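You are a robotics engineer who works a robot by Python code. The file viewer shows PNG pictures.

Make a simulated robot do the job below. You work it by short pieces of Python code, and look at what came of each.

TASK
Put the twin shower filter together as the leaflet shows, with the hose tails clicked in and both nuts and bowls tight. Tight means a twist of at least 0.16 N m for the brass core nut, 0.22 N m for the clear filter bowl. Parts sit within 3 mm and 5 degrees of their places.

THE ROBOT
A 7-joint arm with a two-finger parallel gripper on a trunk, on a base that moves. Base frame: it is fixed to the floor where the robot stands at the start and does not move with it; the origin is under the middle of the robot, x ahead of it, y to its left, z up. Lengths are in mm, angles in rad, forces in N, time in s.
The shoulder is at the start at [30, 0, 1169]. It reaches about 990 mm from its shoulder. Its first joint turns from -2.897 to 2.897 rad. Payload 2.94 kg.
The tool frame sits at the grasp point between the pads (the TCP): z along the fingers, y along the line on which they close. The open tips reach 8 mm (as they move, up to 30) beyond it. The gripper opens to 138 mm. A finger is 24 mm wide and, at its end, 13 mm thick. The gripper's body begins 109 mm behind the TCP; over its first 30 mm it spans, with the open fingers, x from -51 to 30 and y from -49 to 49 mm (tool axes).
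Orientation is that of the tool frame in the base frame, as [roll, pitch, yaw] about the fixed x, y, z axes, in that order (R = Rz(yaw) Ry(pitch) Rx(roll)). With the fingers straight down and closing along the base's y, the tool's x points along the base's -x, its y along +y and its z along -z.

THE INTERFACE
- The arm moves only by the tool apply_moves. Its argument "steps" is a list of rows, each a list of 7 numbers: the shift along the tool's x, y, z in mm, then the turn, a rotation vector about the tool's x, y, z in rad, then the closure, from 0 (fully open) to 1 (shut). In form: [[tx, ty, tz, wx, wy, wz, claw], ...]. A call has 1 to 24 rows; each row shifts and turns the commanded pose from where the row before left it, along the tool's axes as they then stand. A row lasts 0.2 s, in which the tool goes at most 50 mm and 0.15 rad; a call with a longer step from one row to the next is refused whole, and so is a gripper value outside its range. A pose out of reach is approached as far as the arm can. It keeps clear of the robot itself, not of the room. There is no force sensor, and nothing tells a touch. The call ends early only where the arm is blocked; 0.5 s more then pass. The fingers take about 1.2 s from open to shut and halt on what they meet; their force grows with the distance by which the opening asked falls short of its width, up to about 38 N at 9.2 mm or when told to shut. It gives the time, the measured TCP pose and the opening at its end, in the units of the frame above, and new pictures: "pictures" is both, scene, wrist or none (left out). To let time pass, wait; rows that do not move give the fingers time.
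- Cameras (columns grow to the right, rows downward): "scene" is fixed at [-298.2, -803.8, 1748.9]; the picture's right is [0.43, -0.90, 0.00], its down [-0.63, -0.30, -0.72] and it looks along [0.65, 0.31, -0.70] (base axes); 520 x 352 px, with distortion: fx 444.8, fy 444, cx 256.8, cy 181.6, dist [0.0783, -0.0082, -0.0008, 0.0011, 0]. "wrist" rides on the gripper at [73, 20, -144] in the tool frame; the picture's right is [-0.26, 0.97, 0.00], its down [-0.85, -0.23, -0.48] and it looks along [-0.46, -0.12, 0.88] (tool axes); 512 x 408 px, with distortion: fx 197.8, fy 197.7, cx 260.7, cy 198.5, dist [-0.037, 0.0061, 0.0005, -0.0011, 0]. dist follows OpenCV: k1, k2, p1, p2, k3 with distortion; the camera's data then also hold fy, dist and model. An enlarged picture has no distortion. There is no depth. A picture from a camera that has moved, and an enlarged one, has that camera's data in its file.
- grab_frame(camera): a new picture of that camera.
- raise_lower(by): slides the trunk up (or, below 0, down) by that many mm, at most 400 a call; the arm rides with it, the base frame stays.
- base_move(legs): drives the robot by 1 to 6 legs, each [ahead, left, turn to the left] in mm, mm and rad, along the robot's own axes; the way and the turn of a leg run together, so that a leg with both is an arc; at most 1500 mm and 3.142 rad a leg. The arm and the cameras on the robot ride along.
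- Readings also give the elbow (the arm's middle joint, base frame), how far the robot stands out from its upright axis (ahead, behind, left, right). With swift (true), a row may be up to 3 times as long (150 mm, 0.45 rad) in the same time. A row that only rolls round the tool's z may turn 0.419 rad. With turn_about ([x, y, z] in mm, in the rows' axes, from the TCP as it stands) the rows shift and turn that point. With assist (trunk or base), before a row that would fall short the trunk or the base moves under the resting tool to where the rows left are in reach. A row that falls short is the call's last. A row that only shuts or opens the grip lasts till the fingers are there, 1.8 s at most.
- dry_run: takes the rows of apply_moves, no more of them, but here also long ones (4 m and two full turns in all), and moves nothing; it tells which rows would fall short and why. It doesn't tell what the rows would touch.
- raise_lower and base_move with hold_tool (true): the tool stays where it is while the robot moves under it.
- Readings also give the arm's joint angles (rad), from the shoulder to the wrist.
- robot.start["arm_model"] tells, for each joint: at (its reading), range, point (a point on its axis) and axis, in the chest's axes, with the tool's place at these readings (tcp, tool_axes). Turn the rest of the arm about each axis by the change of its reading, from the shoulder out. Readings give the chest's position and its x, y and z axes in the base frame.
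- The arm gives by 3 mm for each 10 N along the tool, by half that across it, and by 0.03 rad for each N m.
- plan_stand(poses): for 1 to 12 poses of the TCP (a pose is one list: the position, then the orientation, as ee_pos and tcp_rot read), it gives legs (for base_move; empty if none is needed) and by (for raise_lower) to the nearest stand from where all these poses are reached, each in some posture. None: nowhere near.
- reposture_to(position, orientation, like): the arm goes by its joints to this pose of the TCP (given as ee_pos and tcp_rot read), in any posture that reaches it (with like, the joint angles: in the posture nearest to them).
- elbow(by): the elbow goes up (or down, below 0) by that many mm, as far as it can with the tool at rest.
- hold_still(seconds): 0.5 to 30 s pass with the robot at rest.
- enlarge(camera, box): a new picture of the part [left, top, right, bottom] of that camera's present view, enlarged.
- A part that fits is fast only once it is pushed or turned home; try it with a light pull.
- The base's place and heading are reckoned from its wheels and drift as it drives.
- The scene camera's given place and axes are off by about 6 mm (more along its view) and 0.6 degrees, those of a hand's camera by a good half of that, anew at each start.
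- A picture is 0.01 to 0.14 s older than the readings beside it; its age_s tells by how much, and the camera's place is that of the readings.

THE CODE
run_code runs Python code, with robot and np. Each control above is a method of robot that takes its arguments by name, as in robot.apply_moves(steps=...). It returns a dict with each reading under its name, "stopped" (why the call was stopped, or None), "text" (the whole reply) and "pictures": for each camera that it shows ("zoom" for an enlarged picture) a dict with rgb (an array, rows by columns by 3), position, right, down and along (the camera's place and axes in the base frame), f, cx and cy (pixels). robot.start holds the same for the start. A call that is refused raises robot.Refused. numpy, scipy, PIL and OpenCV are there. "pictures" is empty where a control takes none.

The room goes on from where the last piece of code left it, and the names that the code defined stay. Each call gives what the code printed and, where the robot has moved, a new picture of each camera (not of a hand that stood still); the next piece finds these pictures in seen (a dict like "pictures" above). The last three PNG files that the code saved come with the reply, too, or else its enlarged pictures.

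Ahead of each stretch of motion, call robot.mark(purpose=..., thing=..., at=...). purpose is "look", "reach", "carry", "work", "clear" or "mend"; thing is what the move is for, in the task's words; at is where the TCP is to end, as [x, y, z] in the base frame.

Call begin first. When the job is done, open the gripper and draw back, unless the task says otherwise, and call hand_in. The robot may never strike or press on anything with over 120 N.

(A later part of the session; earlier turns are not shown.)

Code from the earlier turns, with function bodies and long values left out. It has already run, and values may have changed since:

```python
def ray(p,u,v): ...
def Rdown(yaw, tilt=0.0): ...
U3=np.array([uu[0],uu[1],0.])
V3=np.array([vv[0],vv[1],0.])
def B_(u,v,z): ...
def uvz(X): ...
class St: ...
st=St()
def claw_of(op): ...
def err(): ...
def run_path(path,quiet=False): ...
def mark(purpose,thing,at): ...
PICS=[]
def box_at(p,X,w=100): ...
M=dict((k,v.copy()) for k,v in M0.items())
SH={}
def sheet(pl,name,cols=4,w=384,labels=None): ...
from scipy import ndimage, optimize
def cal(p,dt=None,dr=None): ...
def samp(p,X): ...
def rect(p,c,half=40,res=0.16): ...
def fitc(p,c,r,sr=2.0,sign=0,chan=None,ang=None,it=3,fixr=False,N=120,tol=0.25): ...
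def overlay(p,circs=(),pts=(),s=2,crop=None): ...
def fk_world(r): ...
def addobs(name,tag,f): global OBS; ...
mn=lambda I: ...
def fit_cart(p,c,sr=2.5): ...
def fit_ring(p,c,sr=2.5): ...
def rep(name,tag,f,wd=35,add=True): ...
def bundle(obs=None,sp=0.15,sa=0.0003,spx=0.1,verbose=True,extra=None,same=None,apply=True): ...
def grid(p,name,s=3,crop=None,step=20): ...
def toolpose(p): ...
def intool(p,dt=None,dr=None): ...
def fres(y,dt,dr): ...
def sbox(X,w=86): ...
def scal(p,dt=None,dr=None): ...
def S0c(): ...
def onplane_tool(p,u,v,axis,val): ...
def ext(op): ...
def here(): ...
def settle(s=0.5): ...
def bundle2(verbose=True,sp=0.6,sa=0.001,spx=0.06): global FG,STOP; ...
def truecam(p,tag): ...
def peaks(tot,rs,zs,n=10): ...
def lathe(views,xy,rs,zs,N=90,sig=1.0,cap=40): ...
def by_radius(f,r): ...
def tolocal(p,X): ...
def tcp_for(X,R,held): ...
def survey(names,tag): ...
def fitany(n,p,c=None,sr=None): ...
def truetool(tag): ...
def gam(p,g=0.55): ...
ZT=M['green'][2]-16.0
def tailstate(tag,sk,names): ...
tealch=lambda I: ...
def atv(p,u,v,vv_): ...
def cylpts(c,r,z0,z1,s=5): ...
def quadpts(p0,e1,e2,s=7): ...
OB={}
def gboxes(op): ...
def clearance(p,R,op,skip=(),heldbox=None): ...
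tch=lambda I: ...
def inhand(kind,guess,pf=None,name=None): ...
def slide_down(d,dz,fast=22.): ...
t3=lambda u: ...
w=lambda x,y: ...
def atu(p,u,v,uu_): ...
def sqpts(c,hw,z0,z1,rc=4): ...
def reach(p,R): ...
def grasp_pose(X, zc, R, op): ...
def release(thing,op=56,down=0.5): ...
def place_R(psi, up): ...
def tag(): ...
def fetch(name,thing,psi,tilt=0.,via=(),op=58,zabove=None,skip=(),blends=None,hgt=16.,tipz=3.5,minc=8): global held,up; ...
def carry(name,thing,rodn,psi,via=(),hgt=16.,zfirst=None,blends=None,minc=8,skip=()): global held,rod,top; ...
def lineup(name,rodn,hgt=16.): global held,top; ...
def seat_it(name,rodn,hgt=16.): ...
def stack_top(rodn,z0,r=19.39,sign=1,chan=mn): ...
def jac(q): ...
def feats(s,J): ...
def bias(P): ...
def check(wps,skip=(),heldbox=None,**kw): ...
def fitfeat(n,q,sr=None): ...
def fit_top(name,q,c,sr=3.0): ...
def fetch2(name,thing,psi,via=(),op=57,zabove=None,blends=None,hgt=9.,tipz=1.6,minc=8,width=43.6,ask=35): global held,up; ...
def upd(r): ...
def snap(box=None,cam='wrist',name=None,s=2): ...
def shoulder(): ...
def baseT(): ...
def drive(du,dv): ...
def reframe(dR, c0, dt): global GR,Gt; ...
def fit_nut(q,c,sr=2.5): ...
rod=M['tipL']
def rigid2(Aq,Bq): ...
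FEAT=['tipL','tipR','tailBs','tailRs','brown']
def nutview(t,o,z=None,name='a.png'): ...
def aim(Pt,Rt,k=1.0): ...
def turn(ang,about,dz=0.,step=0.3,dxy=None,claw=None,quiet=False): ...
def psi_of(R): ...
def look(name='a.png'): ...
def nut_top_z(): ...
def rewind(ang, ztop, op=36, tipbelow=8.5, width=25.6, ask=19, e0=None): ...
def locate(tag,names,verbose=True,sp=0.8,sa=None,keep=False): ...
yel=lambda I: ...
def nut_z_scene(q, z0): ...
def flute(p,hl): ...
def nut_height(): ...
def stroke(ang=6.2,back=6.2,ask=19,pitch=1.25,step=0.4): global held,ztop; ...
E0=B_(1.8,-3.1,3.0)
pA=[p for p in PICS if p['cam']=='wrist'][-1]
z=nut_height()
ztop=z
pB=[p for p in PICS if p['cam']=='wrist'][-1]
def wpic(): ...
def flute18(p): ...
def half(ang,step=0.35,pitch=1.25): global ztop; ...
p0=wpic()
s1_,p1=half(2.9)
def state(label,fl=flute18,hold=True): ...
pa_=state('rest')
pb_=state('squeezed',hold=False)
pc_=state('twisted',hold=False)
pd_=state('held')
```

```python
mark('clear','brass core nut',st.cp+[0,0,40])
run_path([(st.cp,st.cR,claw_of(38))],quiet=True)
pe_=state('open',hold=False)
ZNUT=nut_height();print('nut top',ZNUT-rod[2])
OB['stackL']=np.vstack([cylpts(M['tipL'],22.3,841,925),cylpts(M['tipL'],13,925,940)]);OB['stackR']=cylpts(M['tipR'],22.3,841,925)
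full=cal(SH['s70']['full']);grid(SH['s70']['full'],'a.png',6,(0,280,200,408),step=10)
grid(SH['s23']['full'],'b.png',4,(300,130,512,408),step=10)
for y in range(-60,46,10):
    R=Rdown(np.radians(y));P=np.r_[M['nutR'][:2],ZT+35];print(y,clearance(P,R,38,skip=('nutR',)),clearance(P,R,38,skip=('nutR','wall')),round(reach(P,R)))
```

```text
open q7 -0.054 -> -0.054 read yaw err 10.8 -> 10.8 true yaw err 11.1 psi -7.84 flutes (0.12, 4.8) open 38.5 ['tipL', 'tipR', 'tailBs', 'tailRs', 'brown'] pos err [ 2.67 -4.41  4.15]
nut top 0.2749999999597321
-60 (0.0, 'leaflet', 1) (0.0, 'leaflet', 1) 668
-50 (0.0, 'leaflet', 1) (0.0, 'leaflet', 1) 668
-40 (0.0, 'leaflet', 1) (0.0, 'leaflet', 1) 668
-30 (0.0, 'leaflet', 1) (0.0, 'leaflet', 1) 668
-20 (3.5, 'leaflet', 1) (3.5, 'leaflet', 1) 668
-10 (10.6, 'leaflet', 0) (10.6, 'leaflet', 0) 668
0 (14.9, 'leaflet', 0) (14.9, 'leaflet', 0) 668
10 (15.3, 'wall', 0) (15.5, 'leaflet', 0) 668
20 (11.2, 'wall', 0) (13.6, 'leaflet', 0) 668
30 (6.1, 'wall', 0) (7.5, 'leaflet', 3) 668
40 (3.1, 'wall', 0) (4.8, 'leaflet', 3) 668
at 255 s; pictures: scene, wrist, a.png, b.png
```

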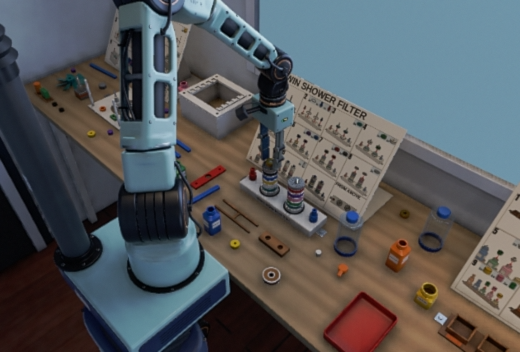

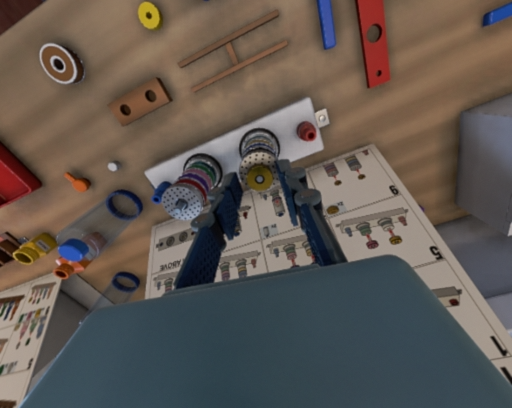

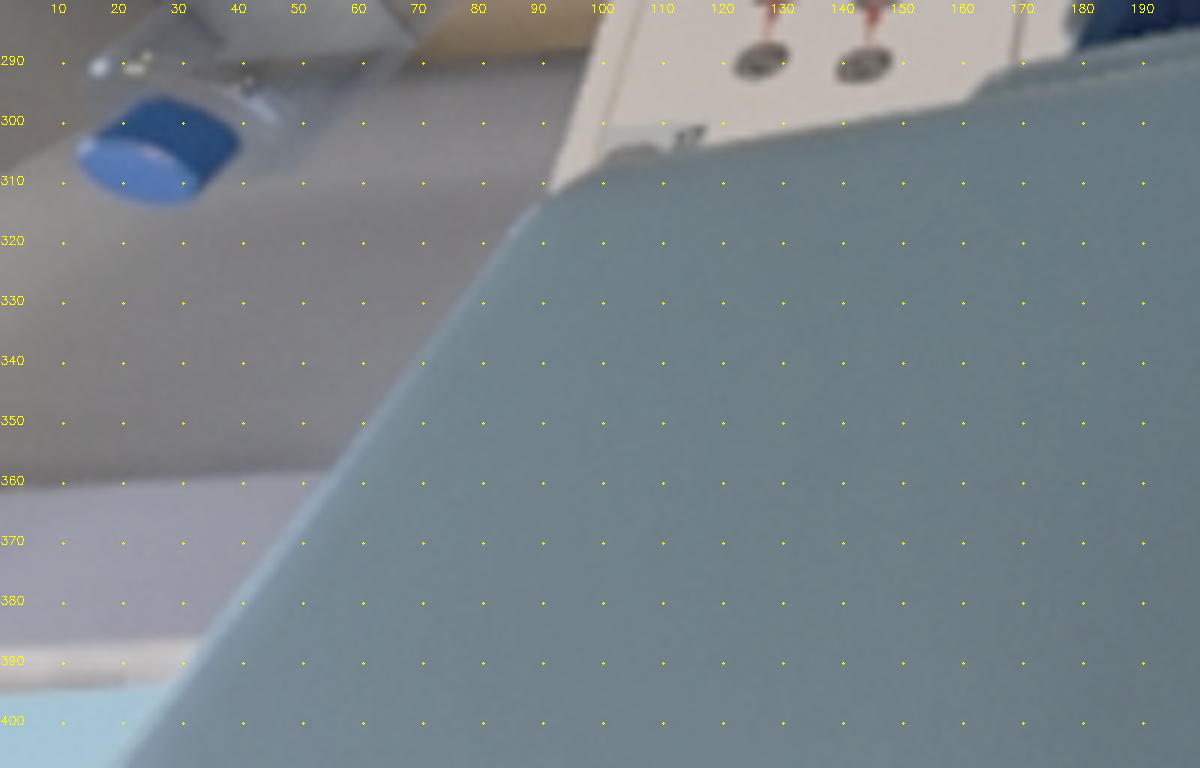

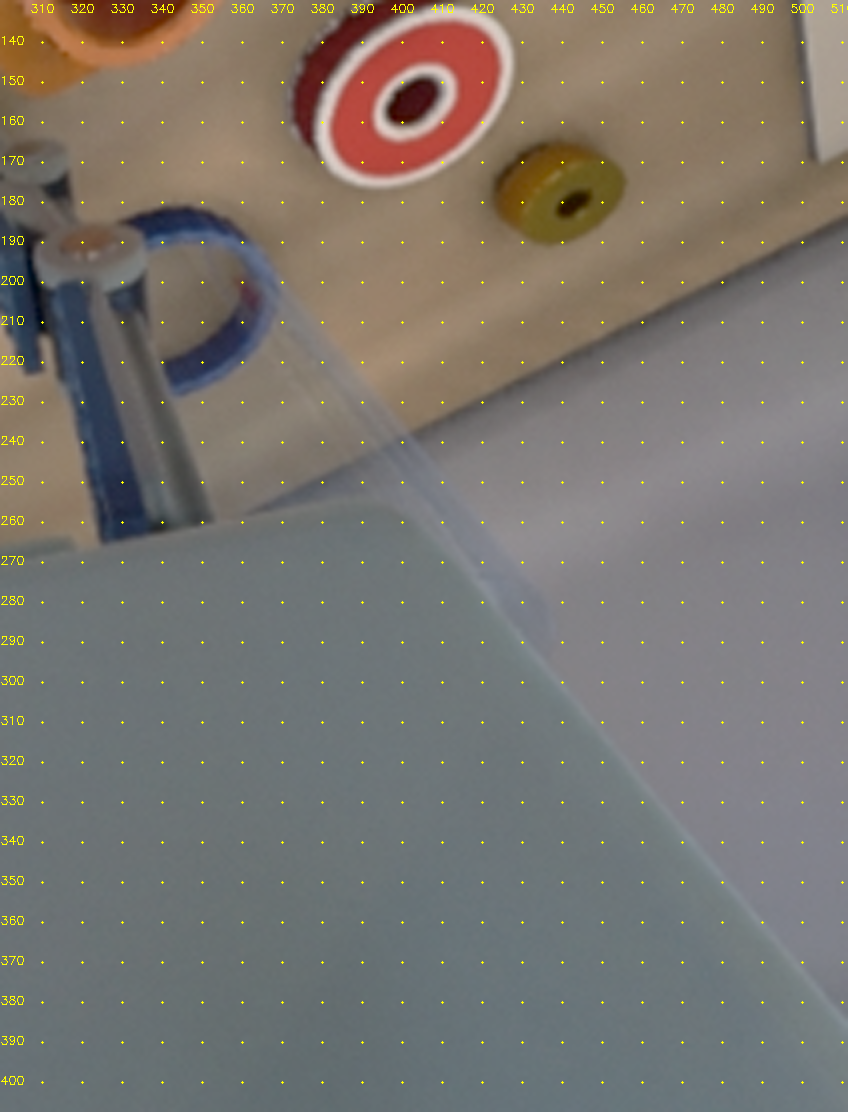

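```python
import inspect
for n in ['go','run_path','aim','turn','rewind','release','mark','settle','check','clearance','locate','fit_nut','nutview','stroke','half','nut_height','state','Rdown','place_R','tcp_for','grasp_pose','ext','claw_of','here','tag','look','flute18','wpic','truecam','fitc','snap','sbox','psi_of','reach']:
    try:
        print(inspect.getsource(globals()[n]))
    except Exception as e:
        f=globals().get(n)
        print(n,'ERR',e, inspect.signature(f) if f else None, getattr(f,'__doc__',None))
print({k:(np.round(v,3) if isinstance(v,np.ndarray) else v) for k,v in st.items()})
print(list(OB.keys()))
print({k:np.round(uvz(v),1) if np.size(v)==3 else v for k,v in M.items()})
```

```text
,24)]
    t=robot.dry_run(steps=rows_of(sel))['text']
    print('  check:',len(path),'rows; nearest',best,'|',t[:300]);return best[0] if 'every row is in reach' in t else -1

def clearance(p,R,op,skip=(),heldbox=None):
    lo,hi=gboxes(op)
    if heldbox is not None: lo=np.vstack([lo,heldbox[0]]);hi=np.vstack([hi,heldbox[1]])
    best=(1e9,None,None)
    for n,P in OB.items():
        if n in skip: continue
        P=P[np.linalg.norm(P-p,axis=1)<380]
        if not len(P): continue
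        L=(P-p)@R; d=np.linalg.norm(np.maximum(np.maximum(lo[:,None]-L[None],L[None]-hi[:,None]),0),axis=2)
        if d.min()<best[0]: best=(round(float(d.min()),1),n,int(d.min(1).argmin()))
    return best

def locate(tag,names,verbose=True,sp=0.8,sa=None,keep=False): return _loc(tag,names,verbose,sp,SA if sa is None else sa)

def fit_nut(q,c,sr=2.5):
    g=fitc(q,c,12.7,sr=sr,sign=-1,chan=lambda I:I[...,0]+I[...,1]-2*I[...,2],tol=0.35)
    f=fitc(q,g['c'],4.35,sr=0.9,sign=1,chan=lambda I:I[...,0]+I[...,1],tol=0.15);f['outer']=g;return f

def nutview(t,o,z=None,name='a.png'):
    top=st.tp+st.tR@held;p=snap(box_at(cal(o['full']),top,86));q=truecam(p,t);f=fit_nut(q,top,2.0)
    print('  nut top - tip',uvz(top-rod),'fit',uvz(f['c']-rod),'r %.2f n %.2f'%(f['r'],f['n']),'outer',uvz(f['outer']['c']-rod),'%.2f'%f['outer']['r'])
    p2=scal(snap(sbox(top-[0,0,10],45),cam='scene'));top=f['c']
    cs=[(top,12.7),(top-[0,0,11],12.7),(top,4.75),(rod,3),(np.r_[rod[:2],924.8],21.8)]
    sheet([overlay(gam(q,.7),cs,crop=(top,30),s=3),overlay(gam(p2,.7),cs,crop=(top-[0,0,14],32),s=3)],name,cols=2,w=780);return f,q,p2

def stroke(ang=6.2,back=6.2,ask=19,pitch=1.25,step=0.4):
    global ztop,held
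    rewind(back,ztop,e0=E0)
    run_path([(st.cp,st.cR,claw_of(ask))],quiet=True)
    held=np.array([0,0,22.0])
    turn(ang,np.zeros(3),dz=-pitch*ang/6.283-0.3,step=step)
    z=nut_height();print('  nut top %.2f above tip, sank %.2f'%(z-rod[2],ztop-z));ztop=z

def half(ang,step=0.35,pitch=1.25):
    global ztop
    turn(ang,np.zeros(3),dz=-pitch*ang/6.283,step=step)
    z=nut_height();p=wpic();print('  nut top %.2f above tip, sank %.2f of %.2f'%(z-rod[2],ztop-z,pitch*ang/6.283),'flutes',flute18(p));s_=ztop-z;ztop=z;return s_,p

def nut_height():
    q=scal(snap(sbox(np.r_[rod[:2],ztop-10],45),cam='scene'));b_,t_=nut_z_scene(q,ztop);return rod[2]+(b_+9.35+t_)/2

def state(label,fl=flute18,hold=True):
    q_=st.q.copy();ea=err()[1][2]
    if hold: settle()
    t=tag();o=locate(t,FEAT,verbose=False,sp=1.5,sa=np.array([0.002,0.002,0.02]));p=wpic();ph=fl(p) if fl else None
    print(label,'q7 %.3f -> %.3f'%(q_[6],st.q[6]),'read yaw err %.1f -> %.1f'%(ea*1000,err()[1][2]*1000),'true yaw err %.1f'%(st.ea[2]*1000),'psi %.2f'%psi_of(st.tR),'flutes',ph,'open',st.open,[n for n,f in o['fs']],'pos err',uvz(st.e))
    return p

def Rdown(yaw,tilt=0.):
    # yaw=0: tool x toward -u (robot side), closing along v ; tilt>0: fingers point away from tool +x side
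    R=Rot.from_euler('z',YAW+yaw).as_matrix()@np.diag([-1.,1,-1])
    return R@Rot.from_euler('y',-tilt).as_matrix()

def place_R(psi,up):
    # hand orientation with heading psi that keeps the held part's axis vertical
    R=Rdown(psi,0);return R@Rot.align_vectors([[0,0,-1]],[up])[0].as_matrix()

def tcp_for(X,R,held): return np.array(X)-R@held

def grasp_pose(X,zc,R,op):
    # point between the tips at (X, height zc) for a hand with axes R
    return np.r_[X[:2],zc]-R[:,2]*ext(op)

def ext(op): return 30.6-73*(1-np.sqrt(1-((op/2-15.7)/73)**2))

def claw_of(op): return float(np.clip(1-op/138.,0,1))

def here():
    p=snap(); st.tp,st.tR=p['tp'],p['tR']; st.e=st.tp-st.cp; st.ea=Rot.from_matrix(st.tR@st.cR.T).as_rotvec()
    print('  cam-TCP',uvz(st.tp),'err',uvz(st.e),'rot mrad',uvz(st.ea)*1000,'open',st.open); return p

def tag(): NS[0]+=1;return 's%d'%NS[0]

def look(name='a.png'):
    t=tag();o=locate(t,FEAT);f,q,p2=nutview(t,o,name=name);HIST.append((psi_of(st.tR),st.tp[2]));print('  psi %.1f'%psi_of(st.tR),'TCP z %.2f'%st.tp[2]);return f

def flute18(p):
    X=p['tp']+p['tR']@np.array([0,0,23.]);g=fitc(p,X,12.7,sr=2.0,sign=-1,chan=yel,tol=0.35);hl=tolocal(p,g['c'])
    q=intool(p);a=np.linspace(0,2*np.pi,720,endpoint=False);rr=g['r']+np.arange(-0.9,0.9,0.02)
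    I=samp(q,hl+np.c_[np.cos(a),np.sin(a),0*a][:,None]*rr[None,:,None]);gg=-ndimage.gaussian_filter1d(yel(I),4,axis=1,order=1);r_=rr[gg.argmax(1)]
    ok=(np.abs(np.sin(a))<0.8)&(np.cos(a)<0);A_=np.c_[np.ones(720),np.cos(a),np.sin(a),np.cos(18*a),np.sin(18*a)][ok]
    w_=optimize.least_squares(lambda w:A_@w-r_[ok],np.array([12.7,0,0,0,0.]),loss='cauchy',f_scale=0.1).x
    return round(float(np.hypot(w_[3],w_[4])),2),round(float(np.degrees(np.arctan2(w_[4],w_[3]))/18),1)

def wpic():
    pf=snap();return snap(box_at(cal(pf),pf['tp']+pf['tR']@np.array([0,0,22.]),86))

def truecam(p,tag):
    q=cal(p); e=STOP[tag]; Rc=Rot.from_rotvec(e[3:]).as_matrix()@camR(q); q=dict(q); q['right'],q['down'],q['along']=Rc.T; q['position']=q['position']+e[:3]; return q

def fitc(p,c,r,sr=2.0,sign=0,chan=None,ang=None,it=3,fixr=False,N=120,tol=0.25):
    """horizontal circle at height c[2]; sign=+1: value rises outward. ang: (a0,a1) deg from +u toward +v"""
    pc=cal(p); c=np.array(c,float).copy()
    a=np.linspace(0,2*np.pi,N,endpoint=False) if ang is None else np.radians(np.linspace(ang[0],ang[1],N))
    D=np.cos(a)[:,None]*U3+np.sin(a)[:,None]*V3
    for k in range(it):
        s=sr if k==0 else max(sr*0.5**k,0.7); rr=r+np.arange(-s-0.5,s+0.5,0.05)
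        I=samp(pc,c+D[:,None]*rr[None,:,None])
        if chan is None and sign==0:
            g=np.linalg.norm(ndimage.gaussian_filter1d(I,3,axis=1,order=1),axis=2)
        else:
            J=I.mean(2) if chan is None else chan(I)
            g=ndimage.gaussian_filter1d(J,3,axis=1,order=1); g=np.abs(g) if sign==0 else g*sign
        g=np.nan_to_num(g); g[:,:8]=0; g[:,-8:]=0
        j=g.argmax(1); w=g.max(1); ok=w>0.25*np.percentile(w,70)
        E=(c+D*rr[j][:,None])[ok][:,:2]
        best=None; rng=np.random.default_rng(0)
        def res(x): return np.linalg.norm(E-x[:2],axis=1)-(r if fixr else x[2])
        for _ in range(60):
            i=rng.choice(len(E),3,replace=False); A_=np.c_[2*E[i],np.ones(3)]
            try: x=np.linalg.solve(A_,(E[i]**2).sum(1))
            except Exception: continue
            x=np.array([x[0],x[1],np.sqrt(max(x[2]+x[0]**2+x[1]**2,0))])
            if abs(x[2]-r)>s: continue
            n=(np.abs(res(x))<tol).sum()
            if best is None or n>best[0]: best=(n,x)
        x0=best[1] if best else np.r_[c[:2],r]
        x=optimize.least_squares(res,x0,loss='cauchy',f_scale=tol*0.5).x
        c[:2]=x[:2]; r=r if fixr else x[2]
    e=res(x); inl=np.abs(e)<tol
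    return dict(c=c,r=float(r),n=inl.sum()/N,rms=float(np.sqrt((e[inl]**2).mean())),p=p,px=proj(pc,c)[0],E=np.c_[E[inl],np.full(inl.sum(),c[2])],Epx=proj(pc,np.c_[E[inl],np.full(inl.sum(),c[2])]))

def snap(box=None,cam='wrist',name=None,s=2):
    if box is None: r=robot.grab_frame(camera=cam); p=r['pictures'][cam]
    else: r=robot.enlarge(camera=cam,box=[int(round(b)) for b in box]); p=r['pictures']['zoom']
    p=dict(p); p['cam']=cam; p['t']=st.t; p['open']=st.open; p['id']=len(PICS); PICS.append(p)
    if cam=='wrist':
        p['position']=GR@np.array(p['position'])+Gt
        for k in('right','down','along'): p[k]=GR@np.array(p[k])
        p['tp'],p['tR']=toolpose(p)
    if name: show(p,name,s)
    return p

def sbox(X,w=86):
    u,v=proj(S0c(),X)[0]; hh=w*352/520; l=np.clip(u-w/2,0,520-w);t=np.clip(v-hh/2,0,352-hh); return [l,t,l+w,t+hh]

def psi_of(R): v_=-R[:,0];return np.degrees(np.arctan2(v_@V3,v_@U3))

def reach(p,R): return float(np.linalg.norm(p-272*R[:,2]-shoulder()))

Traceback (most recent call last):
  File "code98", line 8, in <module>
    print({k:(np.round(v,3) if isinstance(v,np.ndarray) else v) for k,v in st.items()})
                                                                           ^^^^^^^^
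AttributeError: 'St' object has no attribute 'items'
at 255 s; pictures: none, as the robot has not moved
```

```python
print({k:(np.round(v,3) if isinstance(v,np.ndarray) else v) for k,v in vars(st).items() if k not in('r',)})
print({k:(np.round(uvz(v).min(0)),np.round(uvz(v).max(0))) for k,v in OB.items()})
print({k:np.round(uvz(v),1) if np.size(v)==3 else v for k,v in M.items()})
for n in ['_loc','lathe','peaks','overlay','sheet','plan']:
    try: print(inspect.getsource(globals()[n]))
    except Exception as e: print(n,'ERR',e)
p=snap(cam='scene',name='a.png');p=snap(name='b.png')
```

```text
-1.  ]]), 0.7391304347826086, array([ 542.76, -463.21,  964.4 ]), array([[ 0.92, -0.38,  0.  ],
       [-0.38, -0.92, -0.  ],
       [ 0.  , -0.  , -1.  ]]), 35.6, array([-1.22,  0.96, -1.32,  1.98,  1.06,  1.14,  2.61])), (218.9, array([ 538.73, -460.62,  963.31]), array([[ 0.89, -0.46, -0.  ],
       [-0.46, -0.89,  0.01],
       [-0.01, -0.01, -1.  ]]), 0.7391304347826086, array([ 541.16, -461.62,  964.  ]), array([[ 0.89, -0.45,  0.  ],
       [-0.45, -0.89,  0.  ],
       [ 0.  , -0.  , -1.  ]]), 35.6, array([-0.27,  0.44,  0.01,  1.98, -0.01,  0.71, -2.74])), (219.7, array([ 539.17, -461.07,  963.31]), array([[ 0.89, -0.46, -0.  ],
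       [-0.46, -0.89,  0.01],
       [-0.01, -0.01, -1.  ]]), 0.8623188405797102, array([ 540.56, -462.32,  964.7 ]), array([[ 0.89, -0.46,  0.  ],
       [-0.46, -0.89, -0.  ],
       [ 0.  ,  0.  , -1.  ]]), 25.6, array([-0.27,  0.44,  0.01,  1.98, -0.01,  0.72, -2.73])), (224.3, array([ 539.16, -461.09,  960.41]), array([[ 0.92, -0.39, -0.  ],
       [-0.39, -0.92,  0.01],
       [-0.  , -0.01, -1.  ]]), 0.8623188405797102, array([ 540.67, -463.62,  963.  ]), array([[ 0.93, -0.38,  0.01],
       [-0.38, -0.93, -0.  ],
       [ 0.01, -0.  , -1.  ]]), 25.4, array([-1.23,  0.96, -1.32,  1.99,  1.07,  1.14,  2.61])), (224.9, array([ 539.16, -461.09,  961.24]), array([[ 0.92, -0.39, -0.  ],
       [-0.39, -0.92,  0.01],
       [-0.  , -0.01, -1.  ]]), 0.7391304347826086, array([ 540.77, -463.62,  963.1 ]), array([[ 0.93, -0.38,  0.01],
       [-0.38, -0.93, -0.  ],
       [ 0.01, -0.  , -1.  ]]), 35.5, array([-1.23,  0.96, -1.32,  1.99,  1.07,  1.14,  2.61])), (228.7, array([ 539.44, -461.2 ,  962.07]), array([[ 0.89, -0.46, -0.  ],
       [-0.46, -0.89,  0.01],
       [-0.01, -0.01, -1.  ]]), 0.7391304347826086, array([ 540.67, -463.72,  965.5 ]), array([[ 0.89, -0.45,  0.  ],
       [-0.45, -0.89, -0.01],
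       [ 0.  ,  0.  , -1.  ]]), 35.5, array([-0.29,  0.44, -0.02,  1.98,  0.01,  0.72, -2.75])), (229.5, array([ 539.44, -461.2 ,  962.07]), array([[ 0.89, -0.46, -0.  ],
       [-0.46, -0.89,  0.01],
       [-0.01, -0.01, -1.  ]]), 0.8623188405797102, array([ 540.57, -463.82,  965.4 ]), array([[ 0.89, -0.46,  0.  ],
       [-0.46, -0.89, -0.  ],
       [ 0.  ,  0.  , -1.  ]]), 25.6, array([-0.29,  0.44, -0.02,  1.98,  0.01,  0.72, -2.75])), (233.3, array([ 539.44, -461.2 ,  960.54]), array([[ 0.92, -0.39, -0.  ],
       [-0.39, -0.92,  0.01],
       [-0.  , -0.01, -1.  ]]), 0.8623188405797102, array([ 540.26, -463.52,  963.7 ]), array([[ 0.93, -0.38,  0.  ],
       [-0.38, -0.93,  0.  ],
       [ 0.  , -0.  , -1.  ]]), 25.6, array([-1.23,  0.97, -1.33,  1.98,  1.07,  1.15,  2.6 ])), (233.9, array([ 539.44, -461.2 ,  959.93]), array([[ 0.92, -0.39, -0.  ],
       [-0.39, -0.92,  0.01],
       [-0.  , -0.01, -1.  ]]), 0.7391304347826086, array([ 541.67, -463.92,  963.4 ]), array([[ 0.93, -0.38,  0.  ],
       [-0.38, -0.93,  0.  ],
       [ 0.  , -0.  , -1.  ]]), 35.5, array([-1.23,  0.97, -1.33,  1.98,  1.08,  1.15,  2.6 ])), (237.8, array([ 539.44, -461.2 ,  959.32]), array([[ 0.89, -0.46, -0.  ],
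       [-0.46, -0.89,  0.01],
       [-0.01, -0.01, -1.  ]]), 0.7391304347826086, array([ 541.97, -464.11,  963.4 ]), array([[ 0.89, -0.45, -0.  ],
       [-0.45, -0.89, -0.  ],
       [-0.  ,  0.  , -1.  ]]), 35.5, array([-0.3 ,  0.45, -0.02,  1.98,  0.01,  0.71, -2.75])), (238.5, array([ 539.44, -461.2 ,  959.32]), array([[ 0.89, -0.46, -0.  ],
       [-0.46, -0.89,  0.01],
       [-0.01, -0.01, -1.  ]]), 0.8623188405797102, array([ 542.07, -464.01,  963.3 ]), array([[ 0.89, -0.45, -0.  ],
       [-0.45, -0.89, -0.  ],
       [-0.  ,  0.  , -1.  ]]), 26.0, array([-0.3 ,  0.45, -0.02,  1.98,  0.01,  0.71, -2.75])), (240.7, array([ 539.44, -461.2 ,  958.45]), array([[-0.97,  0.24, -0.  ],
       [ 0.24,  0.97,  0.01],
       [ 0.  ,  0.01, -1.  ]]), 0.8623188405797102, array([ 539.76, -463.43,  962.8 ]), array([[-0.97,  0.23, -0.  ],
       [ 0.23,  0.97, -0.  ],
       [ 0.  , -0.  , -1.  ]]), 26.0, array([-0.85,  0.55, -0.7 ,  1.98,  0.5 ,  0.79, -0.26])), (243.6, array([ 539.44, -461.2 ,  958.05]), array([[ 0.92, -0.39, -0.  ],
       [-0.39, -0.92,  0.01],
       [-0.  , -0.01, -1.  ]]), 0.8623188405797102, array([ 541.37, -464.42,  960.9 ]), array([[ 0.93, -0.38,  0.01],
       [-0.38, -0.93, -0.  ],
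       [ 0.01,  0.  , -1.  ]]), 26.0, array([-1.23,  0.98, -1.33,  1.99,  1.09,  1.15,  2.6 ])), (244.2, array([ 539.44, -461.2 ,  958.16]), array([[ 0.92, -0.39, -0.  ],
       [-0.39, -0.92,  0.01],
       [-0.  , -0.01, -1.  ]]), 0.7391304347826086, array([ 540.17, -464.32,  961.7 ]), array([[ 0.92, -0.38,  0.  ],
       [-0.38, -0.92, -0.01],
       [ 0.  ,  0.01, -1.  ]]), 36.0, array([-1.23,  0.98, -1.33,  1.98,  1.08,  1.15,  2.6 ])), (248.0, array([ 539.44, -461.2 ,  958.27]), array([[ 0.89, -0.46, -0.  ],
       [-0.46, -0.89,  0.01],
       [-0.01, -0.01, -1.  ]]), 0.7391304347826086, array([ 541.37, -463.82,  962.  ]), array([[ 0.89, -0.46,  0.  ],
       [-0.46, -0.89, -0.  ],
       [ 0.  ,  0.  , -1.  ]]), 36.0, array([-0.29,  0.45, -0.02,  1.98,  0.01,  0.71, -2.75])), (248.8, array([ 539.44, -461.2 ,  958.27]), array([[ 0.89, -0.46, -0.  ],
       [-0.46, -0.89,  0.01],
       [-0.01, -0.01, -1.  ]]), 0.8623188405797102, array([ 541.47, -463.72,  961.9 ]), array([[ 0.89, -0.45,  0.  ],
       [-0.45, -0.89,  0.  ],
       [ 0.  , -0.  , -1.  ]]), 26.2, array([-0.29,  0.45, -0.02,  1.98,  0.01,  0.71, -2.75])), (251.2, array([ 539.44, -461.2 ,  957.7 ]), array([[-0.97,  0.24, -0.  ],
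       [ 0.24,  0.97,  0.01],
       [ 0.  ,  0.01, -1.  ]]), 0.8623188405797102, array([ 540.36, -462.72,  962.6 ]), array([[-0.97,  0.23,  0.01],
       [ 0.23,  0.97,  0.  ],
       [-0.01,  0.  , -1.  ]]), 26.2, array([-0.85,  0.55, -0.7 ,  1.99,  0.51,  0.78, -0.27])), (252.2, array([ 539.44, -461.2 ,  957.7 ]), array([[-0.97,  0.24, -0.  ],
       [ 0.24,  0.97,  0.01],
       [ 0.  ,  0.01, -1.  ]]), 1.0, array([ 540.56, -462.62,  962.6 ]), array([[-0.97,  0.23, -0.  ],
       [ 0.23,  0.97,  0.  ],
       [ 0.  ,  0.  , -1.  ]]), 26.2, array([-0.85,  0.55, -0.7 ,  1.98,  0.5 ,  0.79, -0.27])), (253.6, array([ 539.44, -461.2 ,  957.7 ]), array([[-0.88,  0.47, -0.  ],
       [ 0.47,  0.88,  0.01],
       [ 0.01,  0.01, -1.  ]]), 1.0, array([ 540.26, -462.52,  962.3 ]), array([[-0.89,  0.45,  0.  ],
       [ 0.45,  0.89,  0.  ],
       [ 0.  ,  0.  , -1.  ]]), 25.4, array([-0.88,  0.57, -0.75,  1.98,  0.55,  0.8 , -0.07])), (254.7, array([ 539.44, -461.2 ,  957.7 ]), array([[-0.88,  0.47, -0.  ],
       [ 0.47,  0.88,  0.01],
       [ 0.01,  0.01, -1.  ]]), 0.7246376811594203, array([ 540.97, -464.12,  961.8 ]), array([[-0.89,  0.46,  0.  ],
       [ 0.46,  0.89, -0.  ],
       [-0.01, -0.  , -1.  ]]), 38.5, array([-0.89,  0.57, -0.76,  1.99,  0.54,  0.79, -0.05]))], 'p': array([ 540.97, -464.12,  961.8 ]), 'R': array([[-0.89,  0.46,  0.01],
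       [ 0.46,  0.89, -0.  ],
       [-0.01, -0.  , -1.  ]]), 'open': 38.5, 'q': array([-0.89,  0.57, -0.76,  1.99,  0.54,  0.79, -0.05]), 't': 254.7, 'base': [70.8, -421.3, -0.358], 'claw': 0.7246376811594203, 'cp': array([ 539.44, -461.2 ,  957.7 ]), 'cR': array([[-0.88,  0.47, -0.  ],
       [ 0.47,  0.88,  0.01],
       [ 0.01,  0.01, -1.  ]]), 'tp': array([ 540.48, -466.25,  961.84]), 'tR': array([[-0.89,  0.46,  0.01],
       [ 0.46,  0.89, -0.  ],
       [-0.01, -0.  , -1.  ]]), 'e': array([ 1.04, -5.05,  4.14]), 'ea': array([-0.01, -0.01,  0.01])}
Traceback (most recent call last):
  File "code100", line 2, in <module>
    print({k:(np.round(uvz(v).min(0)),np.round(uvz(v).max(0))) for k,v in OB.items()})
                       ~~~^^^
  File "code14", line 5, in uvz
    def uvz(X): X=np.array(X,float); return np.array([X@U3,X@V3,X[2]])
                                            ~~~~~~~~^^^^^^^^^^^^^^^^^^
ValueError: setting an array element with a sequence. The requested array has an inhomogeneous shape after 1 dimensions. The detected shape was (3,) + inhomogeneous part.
at 255 s; pictures: none, as the robot has not moved
```

```python
UV=lambda P: np.c_[P@U3,P@V3,P[:,2]]
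for k,v in OB.items(): print(k,UV(v).min(0).round(),UV(v).max(0).round())
print({k:np.round(uvz(v),1) if np.size(v)==3 else v for k,v in M.items()})
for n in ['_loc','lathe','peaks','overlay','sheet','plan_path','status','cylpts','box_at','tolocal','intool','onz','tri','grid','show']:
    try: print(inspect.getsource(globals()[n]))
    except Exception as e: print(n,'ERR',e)
p=snap(cam='scene',name='a.png');p=snap(name='b.png')
```

```text
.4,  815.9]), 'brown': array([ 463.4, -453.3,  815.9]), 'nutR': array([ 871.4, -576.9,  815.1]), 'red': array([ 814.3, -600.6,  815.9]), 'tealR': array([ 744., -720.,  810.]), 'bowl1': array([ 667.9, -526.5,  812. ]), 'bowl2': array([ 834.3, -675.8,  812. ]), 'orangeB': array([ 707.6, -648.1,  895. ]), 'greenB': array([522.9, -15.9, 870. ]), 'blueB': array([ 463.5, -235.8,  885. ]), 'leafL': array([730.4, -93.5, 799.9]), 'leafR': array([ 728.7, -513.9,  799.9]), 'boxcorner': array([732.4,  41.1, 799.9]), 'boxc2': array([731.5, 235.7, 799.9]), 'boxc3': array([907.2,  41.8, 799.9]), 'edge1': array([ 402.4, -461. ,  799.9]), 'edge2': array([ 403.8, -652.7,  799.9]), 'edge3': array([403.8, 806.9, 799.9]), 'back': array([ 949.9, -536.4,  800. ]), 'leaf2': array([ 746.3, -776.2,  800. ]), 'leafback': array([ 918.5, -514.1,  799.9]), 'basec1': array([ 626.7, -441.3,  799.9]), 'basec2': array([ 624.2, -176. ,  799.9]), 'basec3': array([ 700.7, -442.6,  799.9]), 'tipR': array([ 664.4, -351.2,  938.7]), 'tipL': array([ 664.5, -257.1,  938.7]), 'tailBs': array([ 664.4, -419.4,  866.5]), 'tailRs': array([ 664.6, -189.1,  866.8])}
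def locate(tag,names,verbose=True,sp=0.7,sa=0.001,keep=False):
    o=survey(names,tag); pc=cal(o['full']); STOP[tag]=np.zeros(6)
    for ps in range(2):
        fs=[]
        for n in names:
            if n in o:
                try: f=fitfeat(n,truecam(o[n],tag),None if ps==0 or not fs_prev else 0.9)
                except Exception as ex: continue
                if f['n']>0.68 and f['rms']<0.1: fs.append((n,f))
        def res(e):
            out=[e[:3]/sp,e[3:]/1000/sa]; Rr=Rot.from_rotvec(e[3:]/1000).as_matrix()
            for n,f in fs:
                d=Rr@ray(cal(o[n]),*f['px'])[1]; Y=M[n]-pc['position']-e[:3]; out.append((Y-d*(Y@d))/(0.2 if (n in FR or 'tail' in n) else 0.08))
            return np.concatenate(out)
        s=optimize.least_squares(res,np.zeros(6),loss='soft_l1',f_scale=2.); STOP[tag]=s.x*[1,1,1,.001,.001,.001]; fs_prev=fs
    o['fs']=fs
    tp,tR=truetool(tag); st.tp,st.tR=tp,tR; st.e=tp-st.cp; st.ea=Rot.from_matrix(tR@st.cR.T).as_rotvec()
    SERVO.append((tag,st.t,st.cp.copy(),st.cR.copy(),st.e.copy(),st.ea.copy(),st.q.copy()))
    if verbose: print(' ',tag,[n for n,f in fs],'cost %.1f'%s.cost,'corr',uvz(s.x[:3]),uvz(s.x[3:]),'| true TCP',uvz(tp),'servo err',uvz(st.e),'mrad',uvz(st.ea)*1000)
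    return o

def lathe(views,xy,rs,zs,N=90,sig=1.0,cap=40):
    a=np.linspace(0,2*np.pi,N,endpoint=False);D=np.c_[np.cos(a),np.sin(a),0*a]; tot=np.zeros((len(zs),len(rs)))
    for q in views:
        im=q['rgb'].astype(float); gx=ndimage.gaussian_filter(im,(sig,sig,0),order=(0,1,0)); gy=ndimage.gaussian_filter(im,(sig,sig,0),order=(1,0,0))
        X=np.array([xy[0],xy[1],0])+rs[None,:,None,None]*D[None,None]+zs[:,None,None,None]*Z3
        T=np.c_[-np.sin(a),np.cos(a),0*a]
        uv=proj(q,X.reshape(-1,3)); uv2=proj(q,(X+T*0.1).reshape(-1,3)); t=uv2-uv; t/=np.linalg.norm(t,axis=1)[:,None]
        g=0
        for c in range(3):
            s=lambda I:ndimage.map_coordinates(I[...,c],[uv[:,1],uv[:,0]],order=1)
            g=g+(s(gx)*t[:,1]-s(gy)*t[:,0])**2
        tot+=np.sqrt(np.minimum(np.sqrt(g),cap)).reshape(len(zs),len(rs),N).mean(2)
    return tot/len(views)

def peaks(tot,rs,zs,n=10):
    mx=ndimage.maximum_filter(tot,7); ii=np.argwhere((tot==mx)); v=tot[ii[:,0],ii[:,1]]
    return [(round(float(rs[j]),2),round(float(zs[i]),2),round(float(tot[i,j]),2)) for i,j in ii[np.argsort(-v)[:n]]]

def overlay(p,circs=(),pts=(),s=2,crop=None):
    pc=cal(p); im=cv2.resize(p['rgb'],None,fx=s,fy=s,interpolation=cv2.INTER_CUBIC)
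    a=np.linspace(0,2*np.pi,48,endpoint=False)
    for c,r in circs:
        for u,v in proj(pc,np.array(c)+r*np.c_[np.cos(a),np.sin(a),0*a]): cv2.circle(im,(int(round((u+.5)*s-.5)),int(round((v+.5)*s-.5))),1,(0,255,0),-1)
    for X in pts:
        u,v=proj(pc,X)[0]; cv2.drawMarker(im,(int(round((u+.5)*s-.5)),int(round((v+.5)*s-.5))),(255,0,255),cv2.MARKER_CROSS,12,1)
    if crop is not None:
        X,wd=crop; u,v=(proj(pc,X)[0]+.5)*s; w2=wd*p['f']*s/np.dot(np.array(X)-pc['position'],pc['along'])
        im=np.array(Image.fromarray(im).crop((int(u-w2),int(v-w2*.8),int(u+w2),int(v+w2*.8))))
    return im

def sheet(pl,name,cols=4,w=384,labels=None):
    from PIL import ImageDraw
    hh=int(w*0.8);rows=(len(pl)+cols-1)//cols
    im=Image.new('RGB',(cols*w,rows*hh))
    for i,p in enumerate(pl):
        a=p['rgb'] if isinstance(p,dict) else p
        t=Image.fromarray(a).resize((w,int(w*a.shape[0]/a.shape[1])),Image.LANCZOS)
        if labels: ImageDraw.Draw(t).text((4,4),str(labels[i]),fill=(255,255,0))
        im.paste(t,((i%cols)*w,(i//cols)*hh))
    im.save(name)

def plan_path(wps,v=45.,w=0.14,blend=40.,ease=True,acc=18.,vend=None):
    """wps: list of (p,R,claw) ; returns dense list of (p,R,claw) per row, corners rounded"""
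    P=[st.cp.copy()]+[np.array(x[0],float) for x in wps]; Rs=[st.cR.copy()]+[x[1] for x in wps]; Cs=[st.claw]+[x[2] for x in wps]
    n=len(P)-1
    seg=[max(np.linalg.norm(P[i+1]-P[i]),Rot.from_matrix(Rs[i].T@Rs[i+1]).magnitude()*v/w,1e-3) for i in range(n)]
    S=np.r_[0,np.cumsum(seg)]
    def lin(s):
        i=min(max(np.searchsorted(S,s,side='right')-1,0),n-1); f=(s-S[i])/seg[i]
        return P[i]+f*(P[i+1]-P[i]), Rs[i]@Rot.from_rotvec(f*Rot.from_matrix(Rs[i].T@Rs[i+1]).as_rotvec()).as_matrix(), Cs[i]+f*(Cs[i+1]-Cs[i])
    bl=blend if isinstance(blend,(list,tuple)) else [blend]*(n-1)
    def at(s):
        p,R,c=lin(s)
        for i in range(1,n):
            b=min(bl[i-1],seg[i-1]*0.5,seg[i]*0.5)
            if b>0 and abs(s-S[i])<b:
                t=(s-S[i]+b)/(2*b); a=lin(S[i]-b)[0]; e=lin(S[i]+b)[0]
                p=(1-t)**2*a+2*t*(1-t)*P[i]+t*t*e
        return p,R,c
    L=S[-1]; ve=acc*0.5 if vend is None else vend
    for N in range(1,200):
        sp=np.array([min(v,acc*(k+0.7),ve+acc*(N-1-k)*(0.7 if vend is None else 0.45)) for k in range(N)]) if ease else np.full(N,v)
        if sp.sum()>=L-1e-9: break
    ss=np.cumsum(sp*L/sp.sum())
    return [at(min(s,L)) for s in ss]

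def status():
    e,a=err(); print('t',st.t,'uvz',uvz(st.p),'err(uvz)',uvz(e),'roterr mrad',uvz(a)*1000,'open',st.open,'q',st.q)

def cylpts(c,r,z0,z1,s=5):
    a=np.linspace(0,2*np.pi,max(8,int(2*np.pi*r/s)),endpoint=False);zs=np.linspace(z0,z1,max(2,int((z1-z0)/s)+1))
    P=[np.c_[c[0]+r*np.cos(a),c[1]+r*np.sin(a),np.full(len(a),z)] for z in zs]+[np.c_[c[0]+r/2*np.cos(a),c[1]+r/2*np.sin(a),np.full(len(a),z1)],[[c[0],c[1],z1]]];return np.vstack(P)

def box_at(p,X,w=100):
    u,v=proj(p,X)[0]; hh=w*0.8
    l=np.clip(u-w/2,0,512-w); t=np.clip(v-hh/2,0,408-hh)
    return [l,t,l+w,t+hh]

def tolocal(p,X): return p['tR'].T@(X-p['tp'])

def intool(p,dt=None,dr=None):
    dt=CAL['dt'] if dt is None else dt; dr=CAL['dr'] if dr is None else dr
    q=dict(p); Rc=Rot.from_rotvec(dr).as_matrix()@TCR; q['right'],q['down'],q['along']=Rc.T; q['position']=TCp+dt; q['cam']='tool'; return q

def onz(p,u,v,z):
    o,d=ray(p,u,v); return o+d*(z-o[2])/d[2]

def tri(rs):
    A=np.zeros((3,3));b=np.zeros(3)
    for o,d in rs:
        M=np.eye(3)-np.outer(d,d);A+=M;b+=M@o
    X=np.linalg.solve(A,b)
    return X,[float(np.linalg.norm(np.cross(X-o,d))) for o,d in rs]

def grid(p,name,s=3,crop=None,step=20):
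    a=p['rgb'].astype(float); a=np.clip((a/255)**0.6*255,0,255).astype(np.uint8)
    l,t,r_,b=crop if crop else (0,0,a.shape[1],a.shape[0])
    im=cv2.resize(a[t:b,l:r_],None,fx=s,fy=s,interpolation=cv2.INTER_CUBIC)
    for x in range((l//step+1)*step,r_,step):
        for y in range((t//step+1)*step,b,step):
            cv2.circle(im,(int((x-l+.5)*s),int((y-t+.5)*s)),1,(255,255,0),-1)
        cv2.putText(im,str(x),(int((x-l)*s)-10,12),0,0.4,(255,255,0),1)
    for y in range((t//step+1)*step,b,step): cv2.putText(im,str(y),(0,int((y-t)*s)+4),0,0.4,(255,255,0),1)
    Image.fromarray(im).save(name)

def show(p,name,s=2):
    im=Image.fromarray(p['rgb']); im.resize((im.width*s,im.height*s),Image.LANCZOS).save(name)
at 255 s; pictures: a.png, b.png
```

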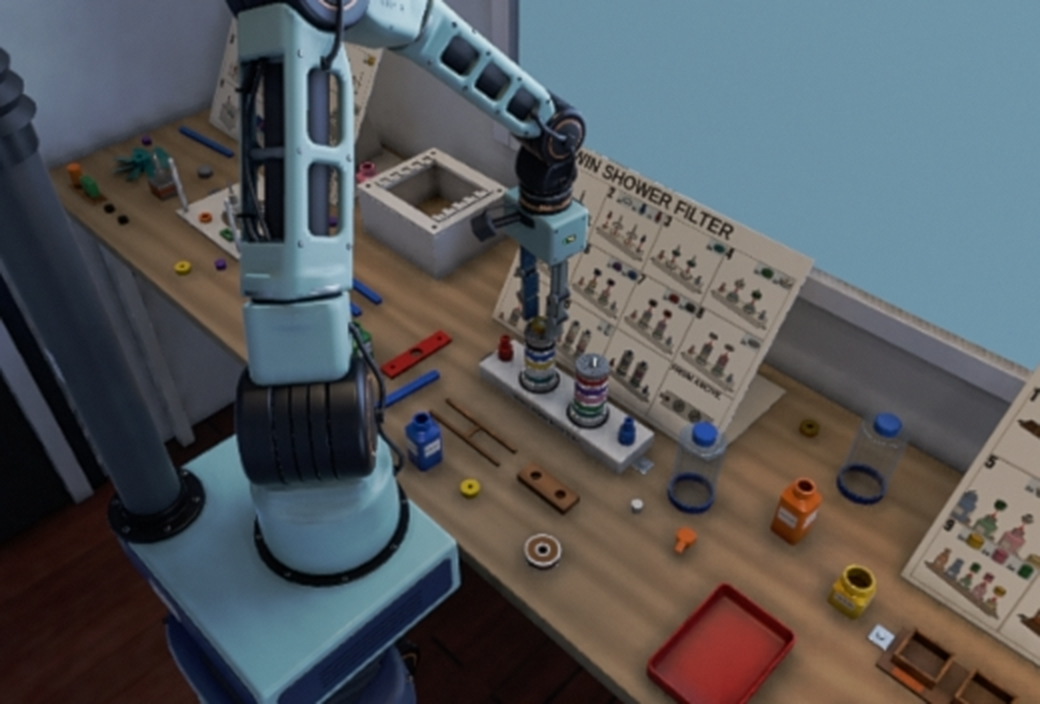

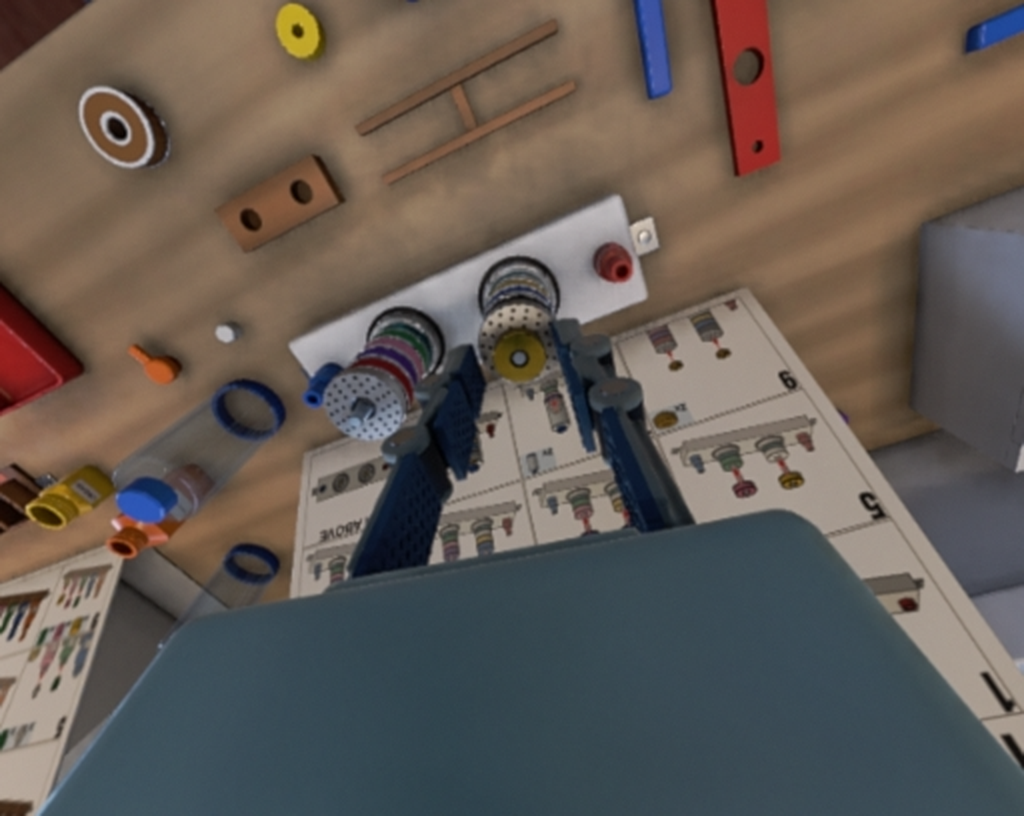

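```python
for k,v in OB.items(): print(k,UV(v).min(0).round(),UV(v).max(0).round())
pS=scal(snap([380,110,520,204.8],cam='scene'));grid(pS,'a.png',s=2,step=40)
pW=cal(snap([400,200,512,289.6]));grid(pW,'b.png',s=2,step=40)
grid(SH['s70']['full'],'c.png',s=2,step=40)
print(uvz(pS['position']),uvz(pW['position']),uvz(SH['s70']['full']['position']))
```

```text
leaflet [ 731. -513.  800.] [ 883.  -90. 1064.]
leafletR [  747. -1194.   800.] [ 899. -774. 1064.]
leafletL [745. 345. 800.] [ 897.  765. 1064.]
box [737.  44. 800.] [913. 236. 895.]
rodL [ 659. -263.  841.] [ 670. -251.  939.]
rodR [ 659. -357.  841.] [ 670. -345.  939.]
tailR [ 654. -200.  828.] [ 675. -178.  866.]
tailB [ 653. -430.  828.] [ 675. -408.  866.]
bowl1 [ 637. -557.  800.] [ 699. -496.  929.]
bowl2 [ 803. -707.  800.] [ 865. -645.  929.]
orangeB [ 694. -665.  800.] [ 730. -629.  889.]
greenB [499. -40. 800.] [547.   8. 875.]
blueB [ 439. -261.  800.] [ 488. -211.  890.]
jar [ 652. -768.  800.] [ 690. -730.  851.]
brown [ 441. -475.  800.] [ 486. -431.  816.]
wall [  945. -1000.   800.] [ 945.  700. 1300.]
post1 [540. 331. 800.] [549. 340. 910.]
post2 [540. 501. 800.] [550. 510. 910.]
post3 [689. 331. 800.] [698. 341. 909.]
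post4 [689. 501. 800.] [699. 510. 909.]
plate [532. 319. 806.] [706. 516. 806.]
cap1 [494. 317. 800.] [510. 334. 812.]
ywash2 [441. 350. 800.] [466. 375. 810.]
blk1 [445. 597. 800.] [462. 615. 808.]
blk2 [444. 549. 800.] [462. 567. 808.]
motor [536. 570. 800.] [576. 610. 884.]
bar1 [622.  62. 808.] [636. 227. 808.]
bar2 [581.  61. 808.] [593. 226. 808.]
bar3 [496.  62. 808.] [508. 227. 808.]
bar4 [ 418. -131.  808.] [ 584. -104.  808.]
redbar [529. -83. 805.] [650. -55. 805.]
stackL [ 642. -279.  841.] [ 687. -235.  940.]
stackR [ 642. -373.  841.] [ 687. -329.  925.]
tray [ 430. -736.  800.] [ 582. -636.  820.]
nutR [ 858. -591.  800.] [ 885. -563.  812.]
block [ 526. -432.  814.] [ 558. -346.  814.]
wcap [ 592. -499.  800.] [ 607. -483.  814.]
pump [ 576. -578.  800.] [ 614. -554.  818.]
fan [509. 639. 800.] [629. 759. 818.]
gblock [438. 648. 800.] [472. 682. 848.]
[  -9.17 -863.49 1742.2 ] [ 596.42 -224.19 1114.1 ] [ 589.87 -243.32 1108.3 ]
at 255 s; pictures: a.png, b.png, c.png
```

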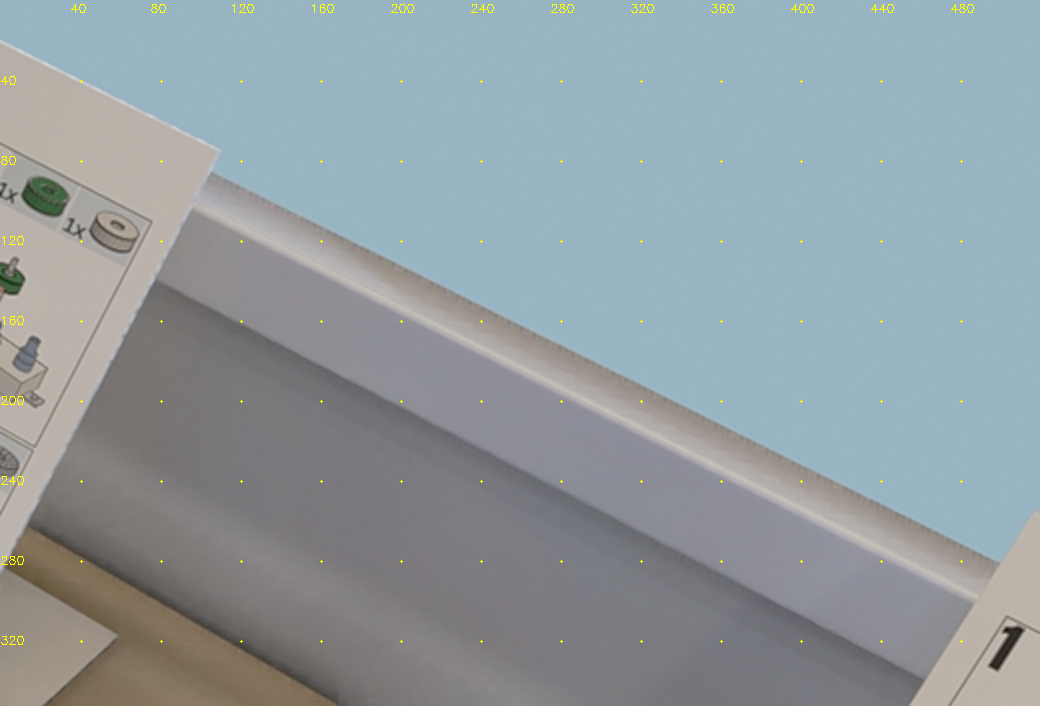

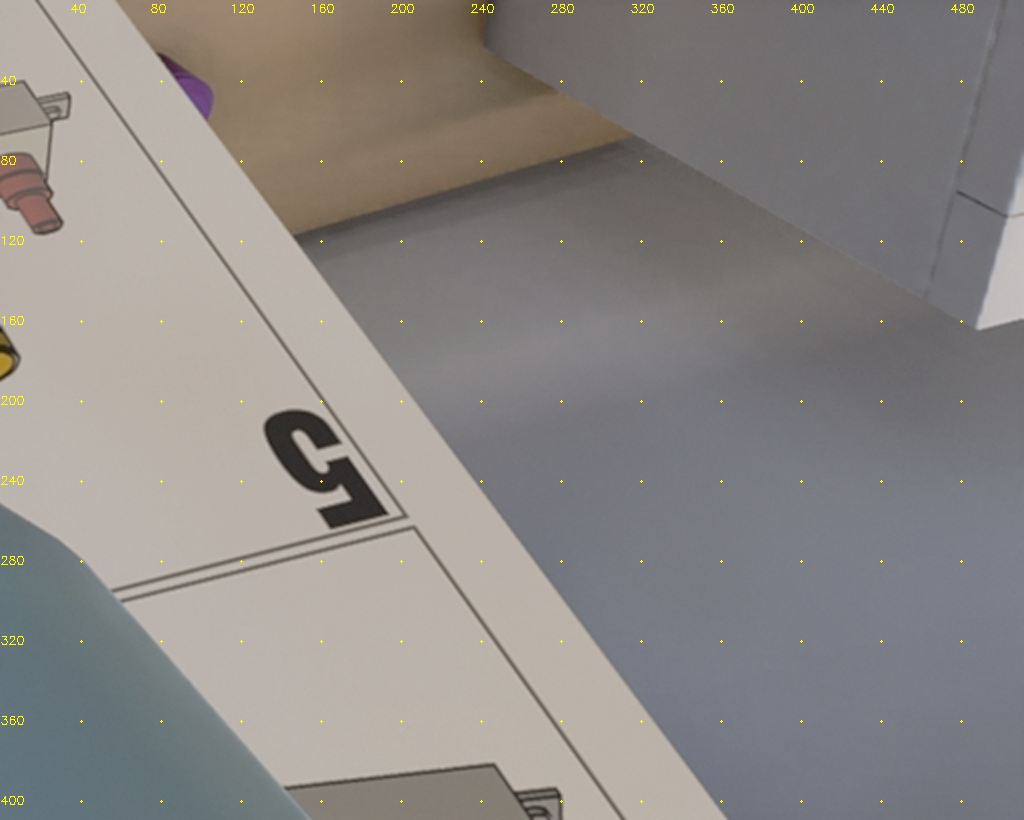

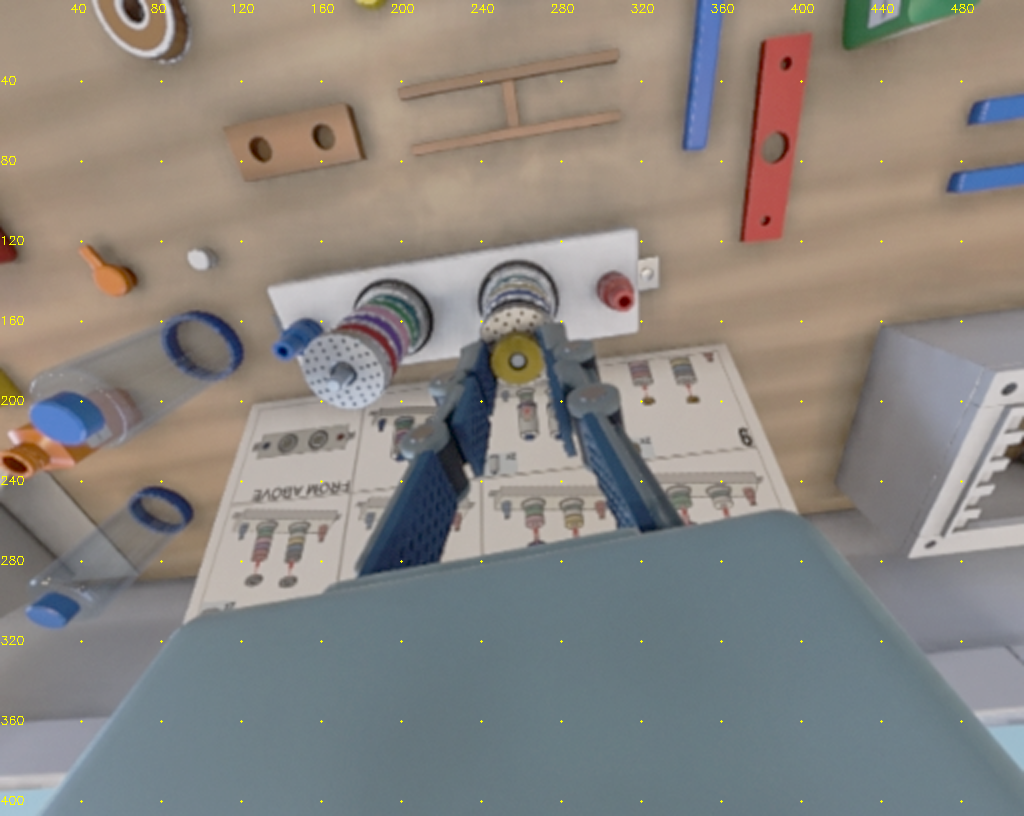

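```python
def tri2(rs):
    A_=[];b_=[]
    for o,d in rs:
        o=uvz(o)[[0,2]];d=uvz(d)[[0,2]];n=np.array([-d[1],d[0]]);n/=np.linalg.norm(n);A_.append(n);b_.append(n@o)
    return np.linalg.lstsq(np.array(A_),np.array(b_),rcond=None)[0]
pw=cal(SH['s70']['full'])
print('bottom',tri2([ray(pS,280,242),ray(pw,20,360)]),tri2([ray(pS,280,242),ray(pw,480,324)]))
print('top',tri2([ray(pS,280,191),ray(pw,10,387)]),tri2([ray(pS,280,191),ray(pw,500,355)]))
print('table back',tri2([ray(pS,80,302),ray(pw,80,291)]))
G=B_(871.4,-576.9,839);R=Rdown(np.radians(3))
wps=[(B_(665,-258,1000),st.cR,claw_of(38)),(B_(720,-480,1000),Rdown(np.radians(0)),claw_of(38)),(B_(780,-580,990),R,claw_of(38)),(B_(866,-580,930),R,claw_of(38)),(G,R,claw_of(38))]
check(wps,skip=('stackL','rodL','nutR'),blend=[20,60,60,40])
for w_ in wps: print(clearance(w_[0],w_[1],38,('nutR',)))
```

```text
bottom [944.81 950.56] [928.42 964.16]
top [945.25 989.4 ] [ 929.99 1001.44]
table back [948.45 800.83]
  check: 16 rows; nearest (15.1, 'leaflet', 0, 14, array([ 870., -578.,  869.])) | every row is in reach
(30.1, 'stackL', 8)
(49.1, 'bowl1', 8)
(44.5, 'leaflet', 4)
(17.0, 'leaflet', 0)
(15.1, 'leaflet', 0)
at 255 s; pictures: scene, wrist
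```

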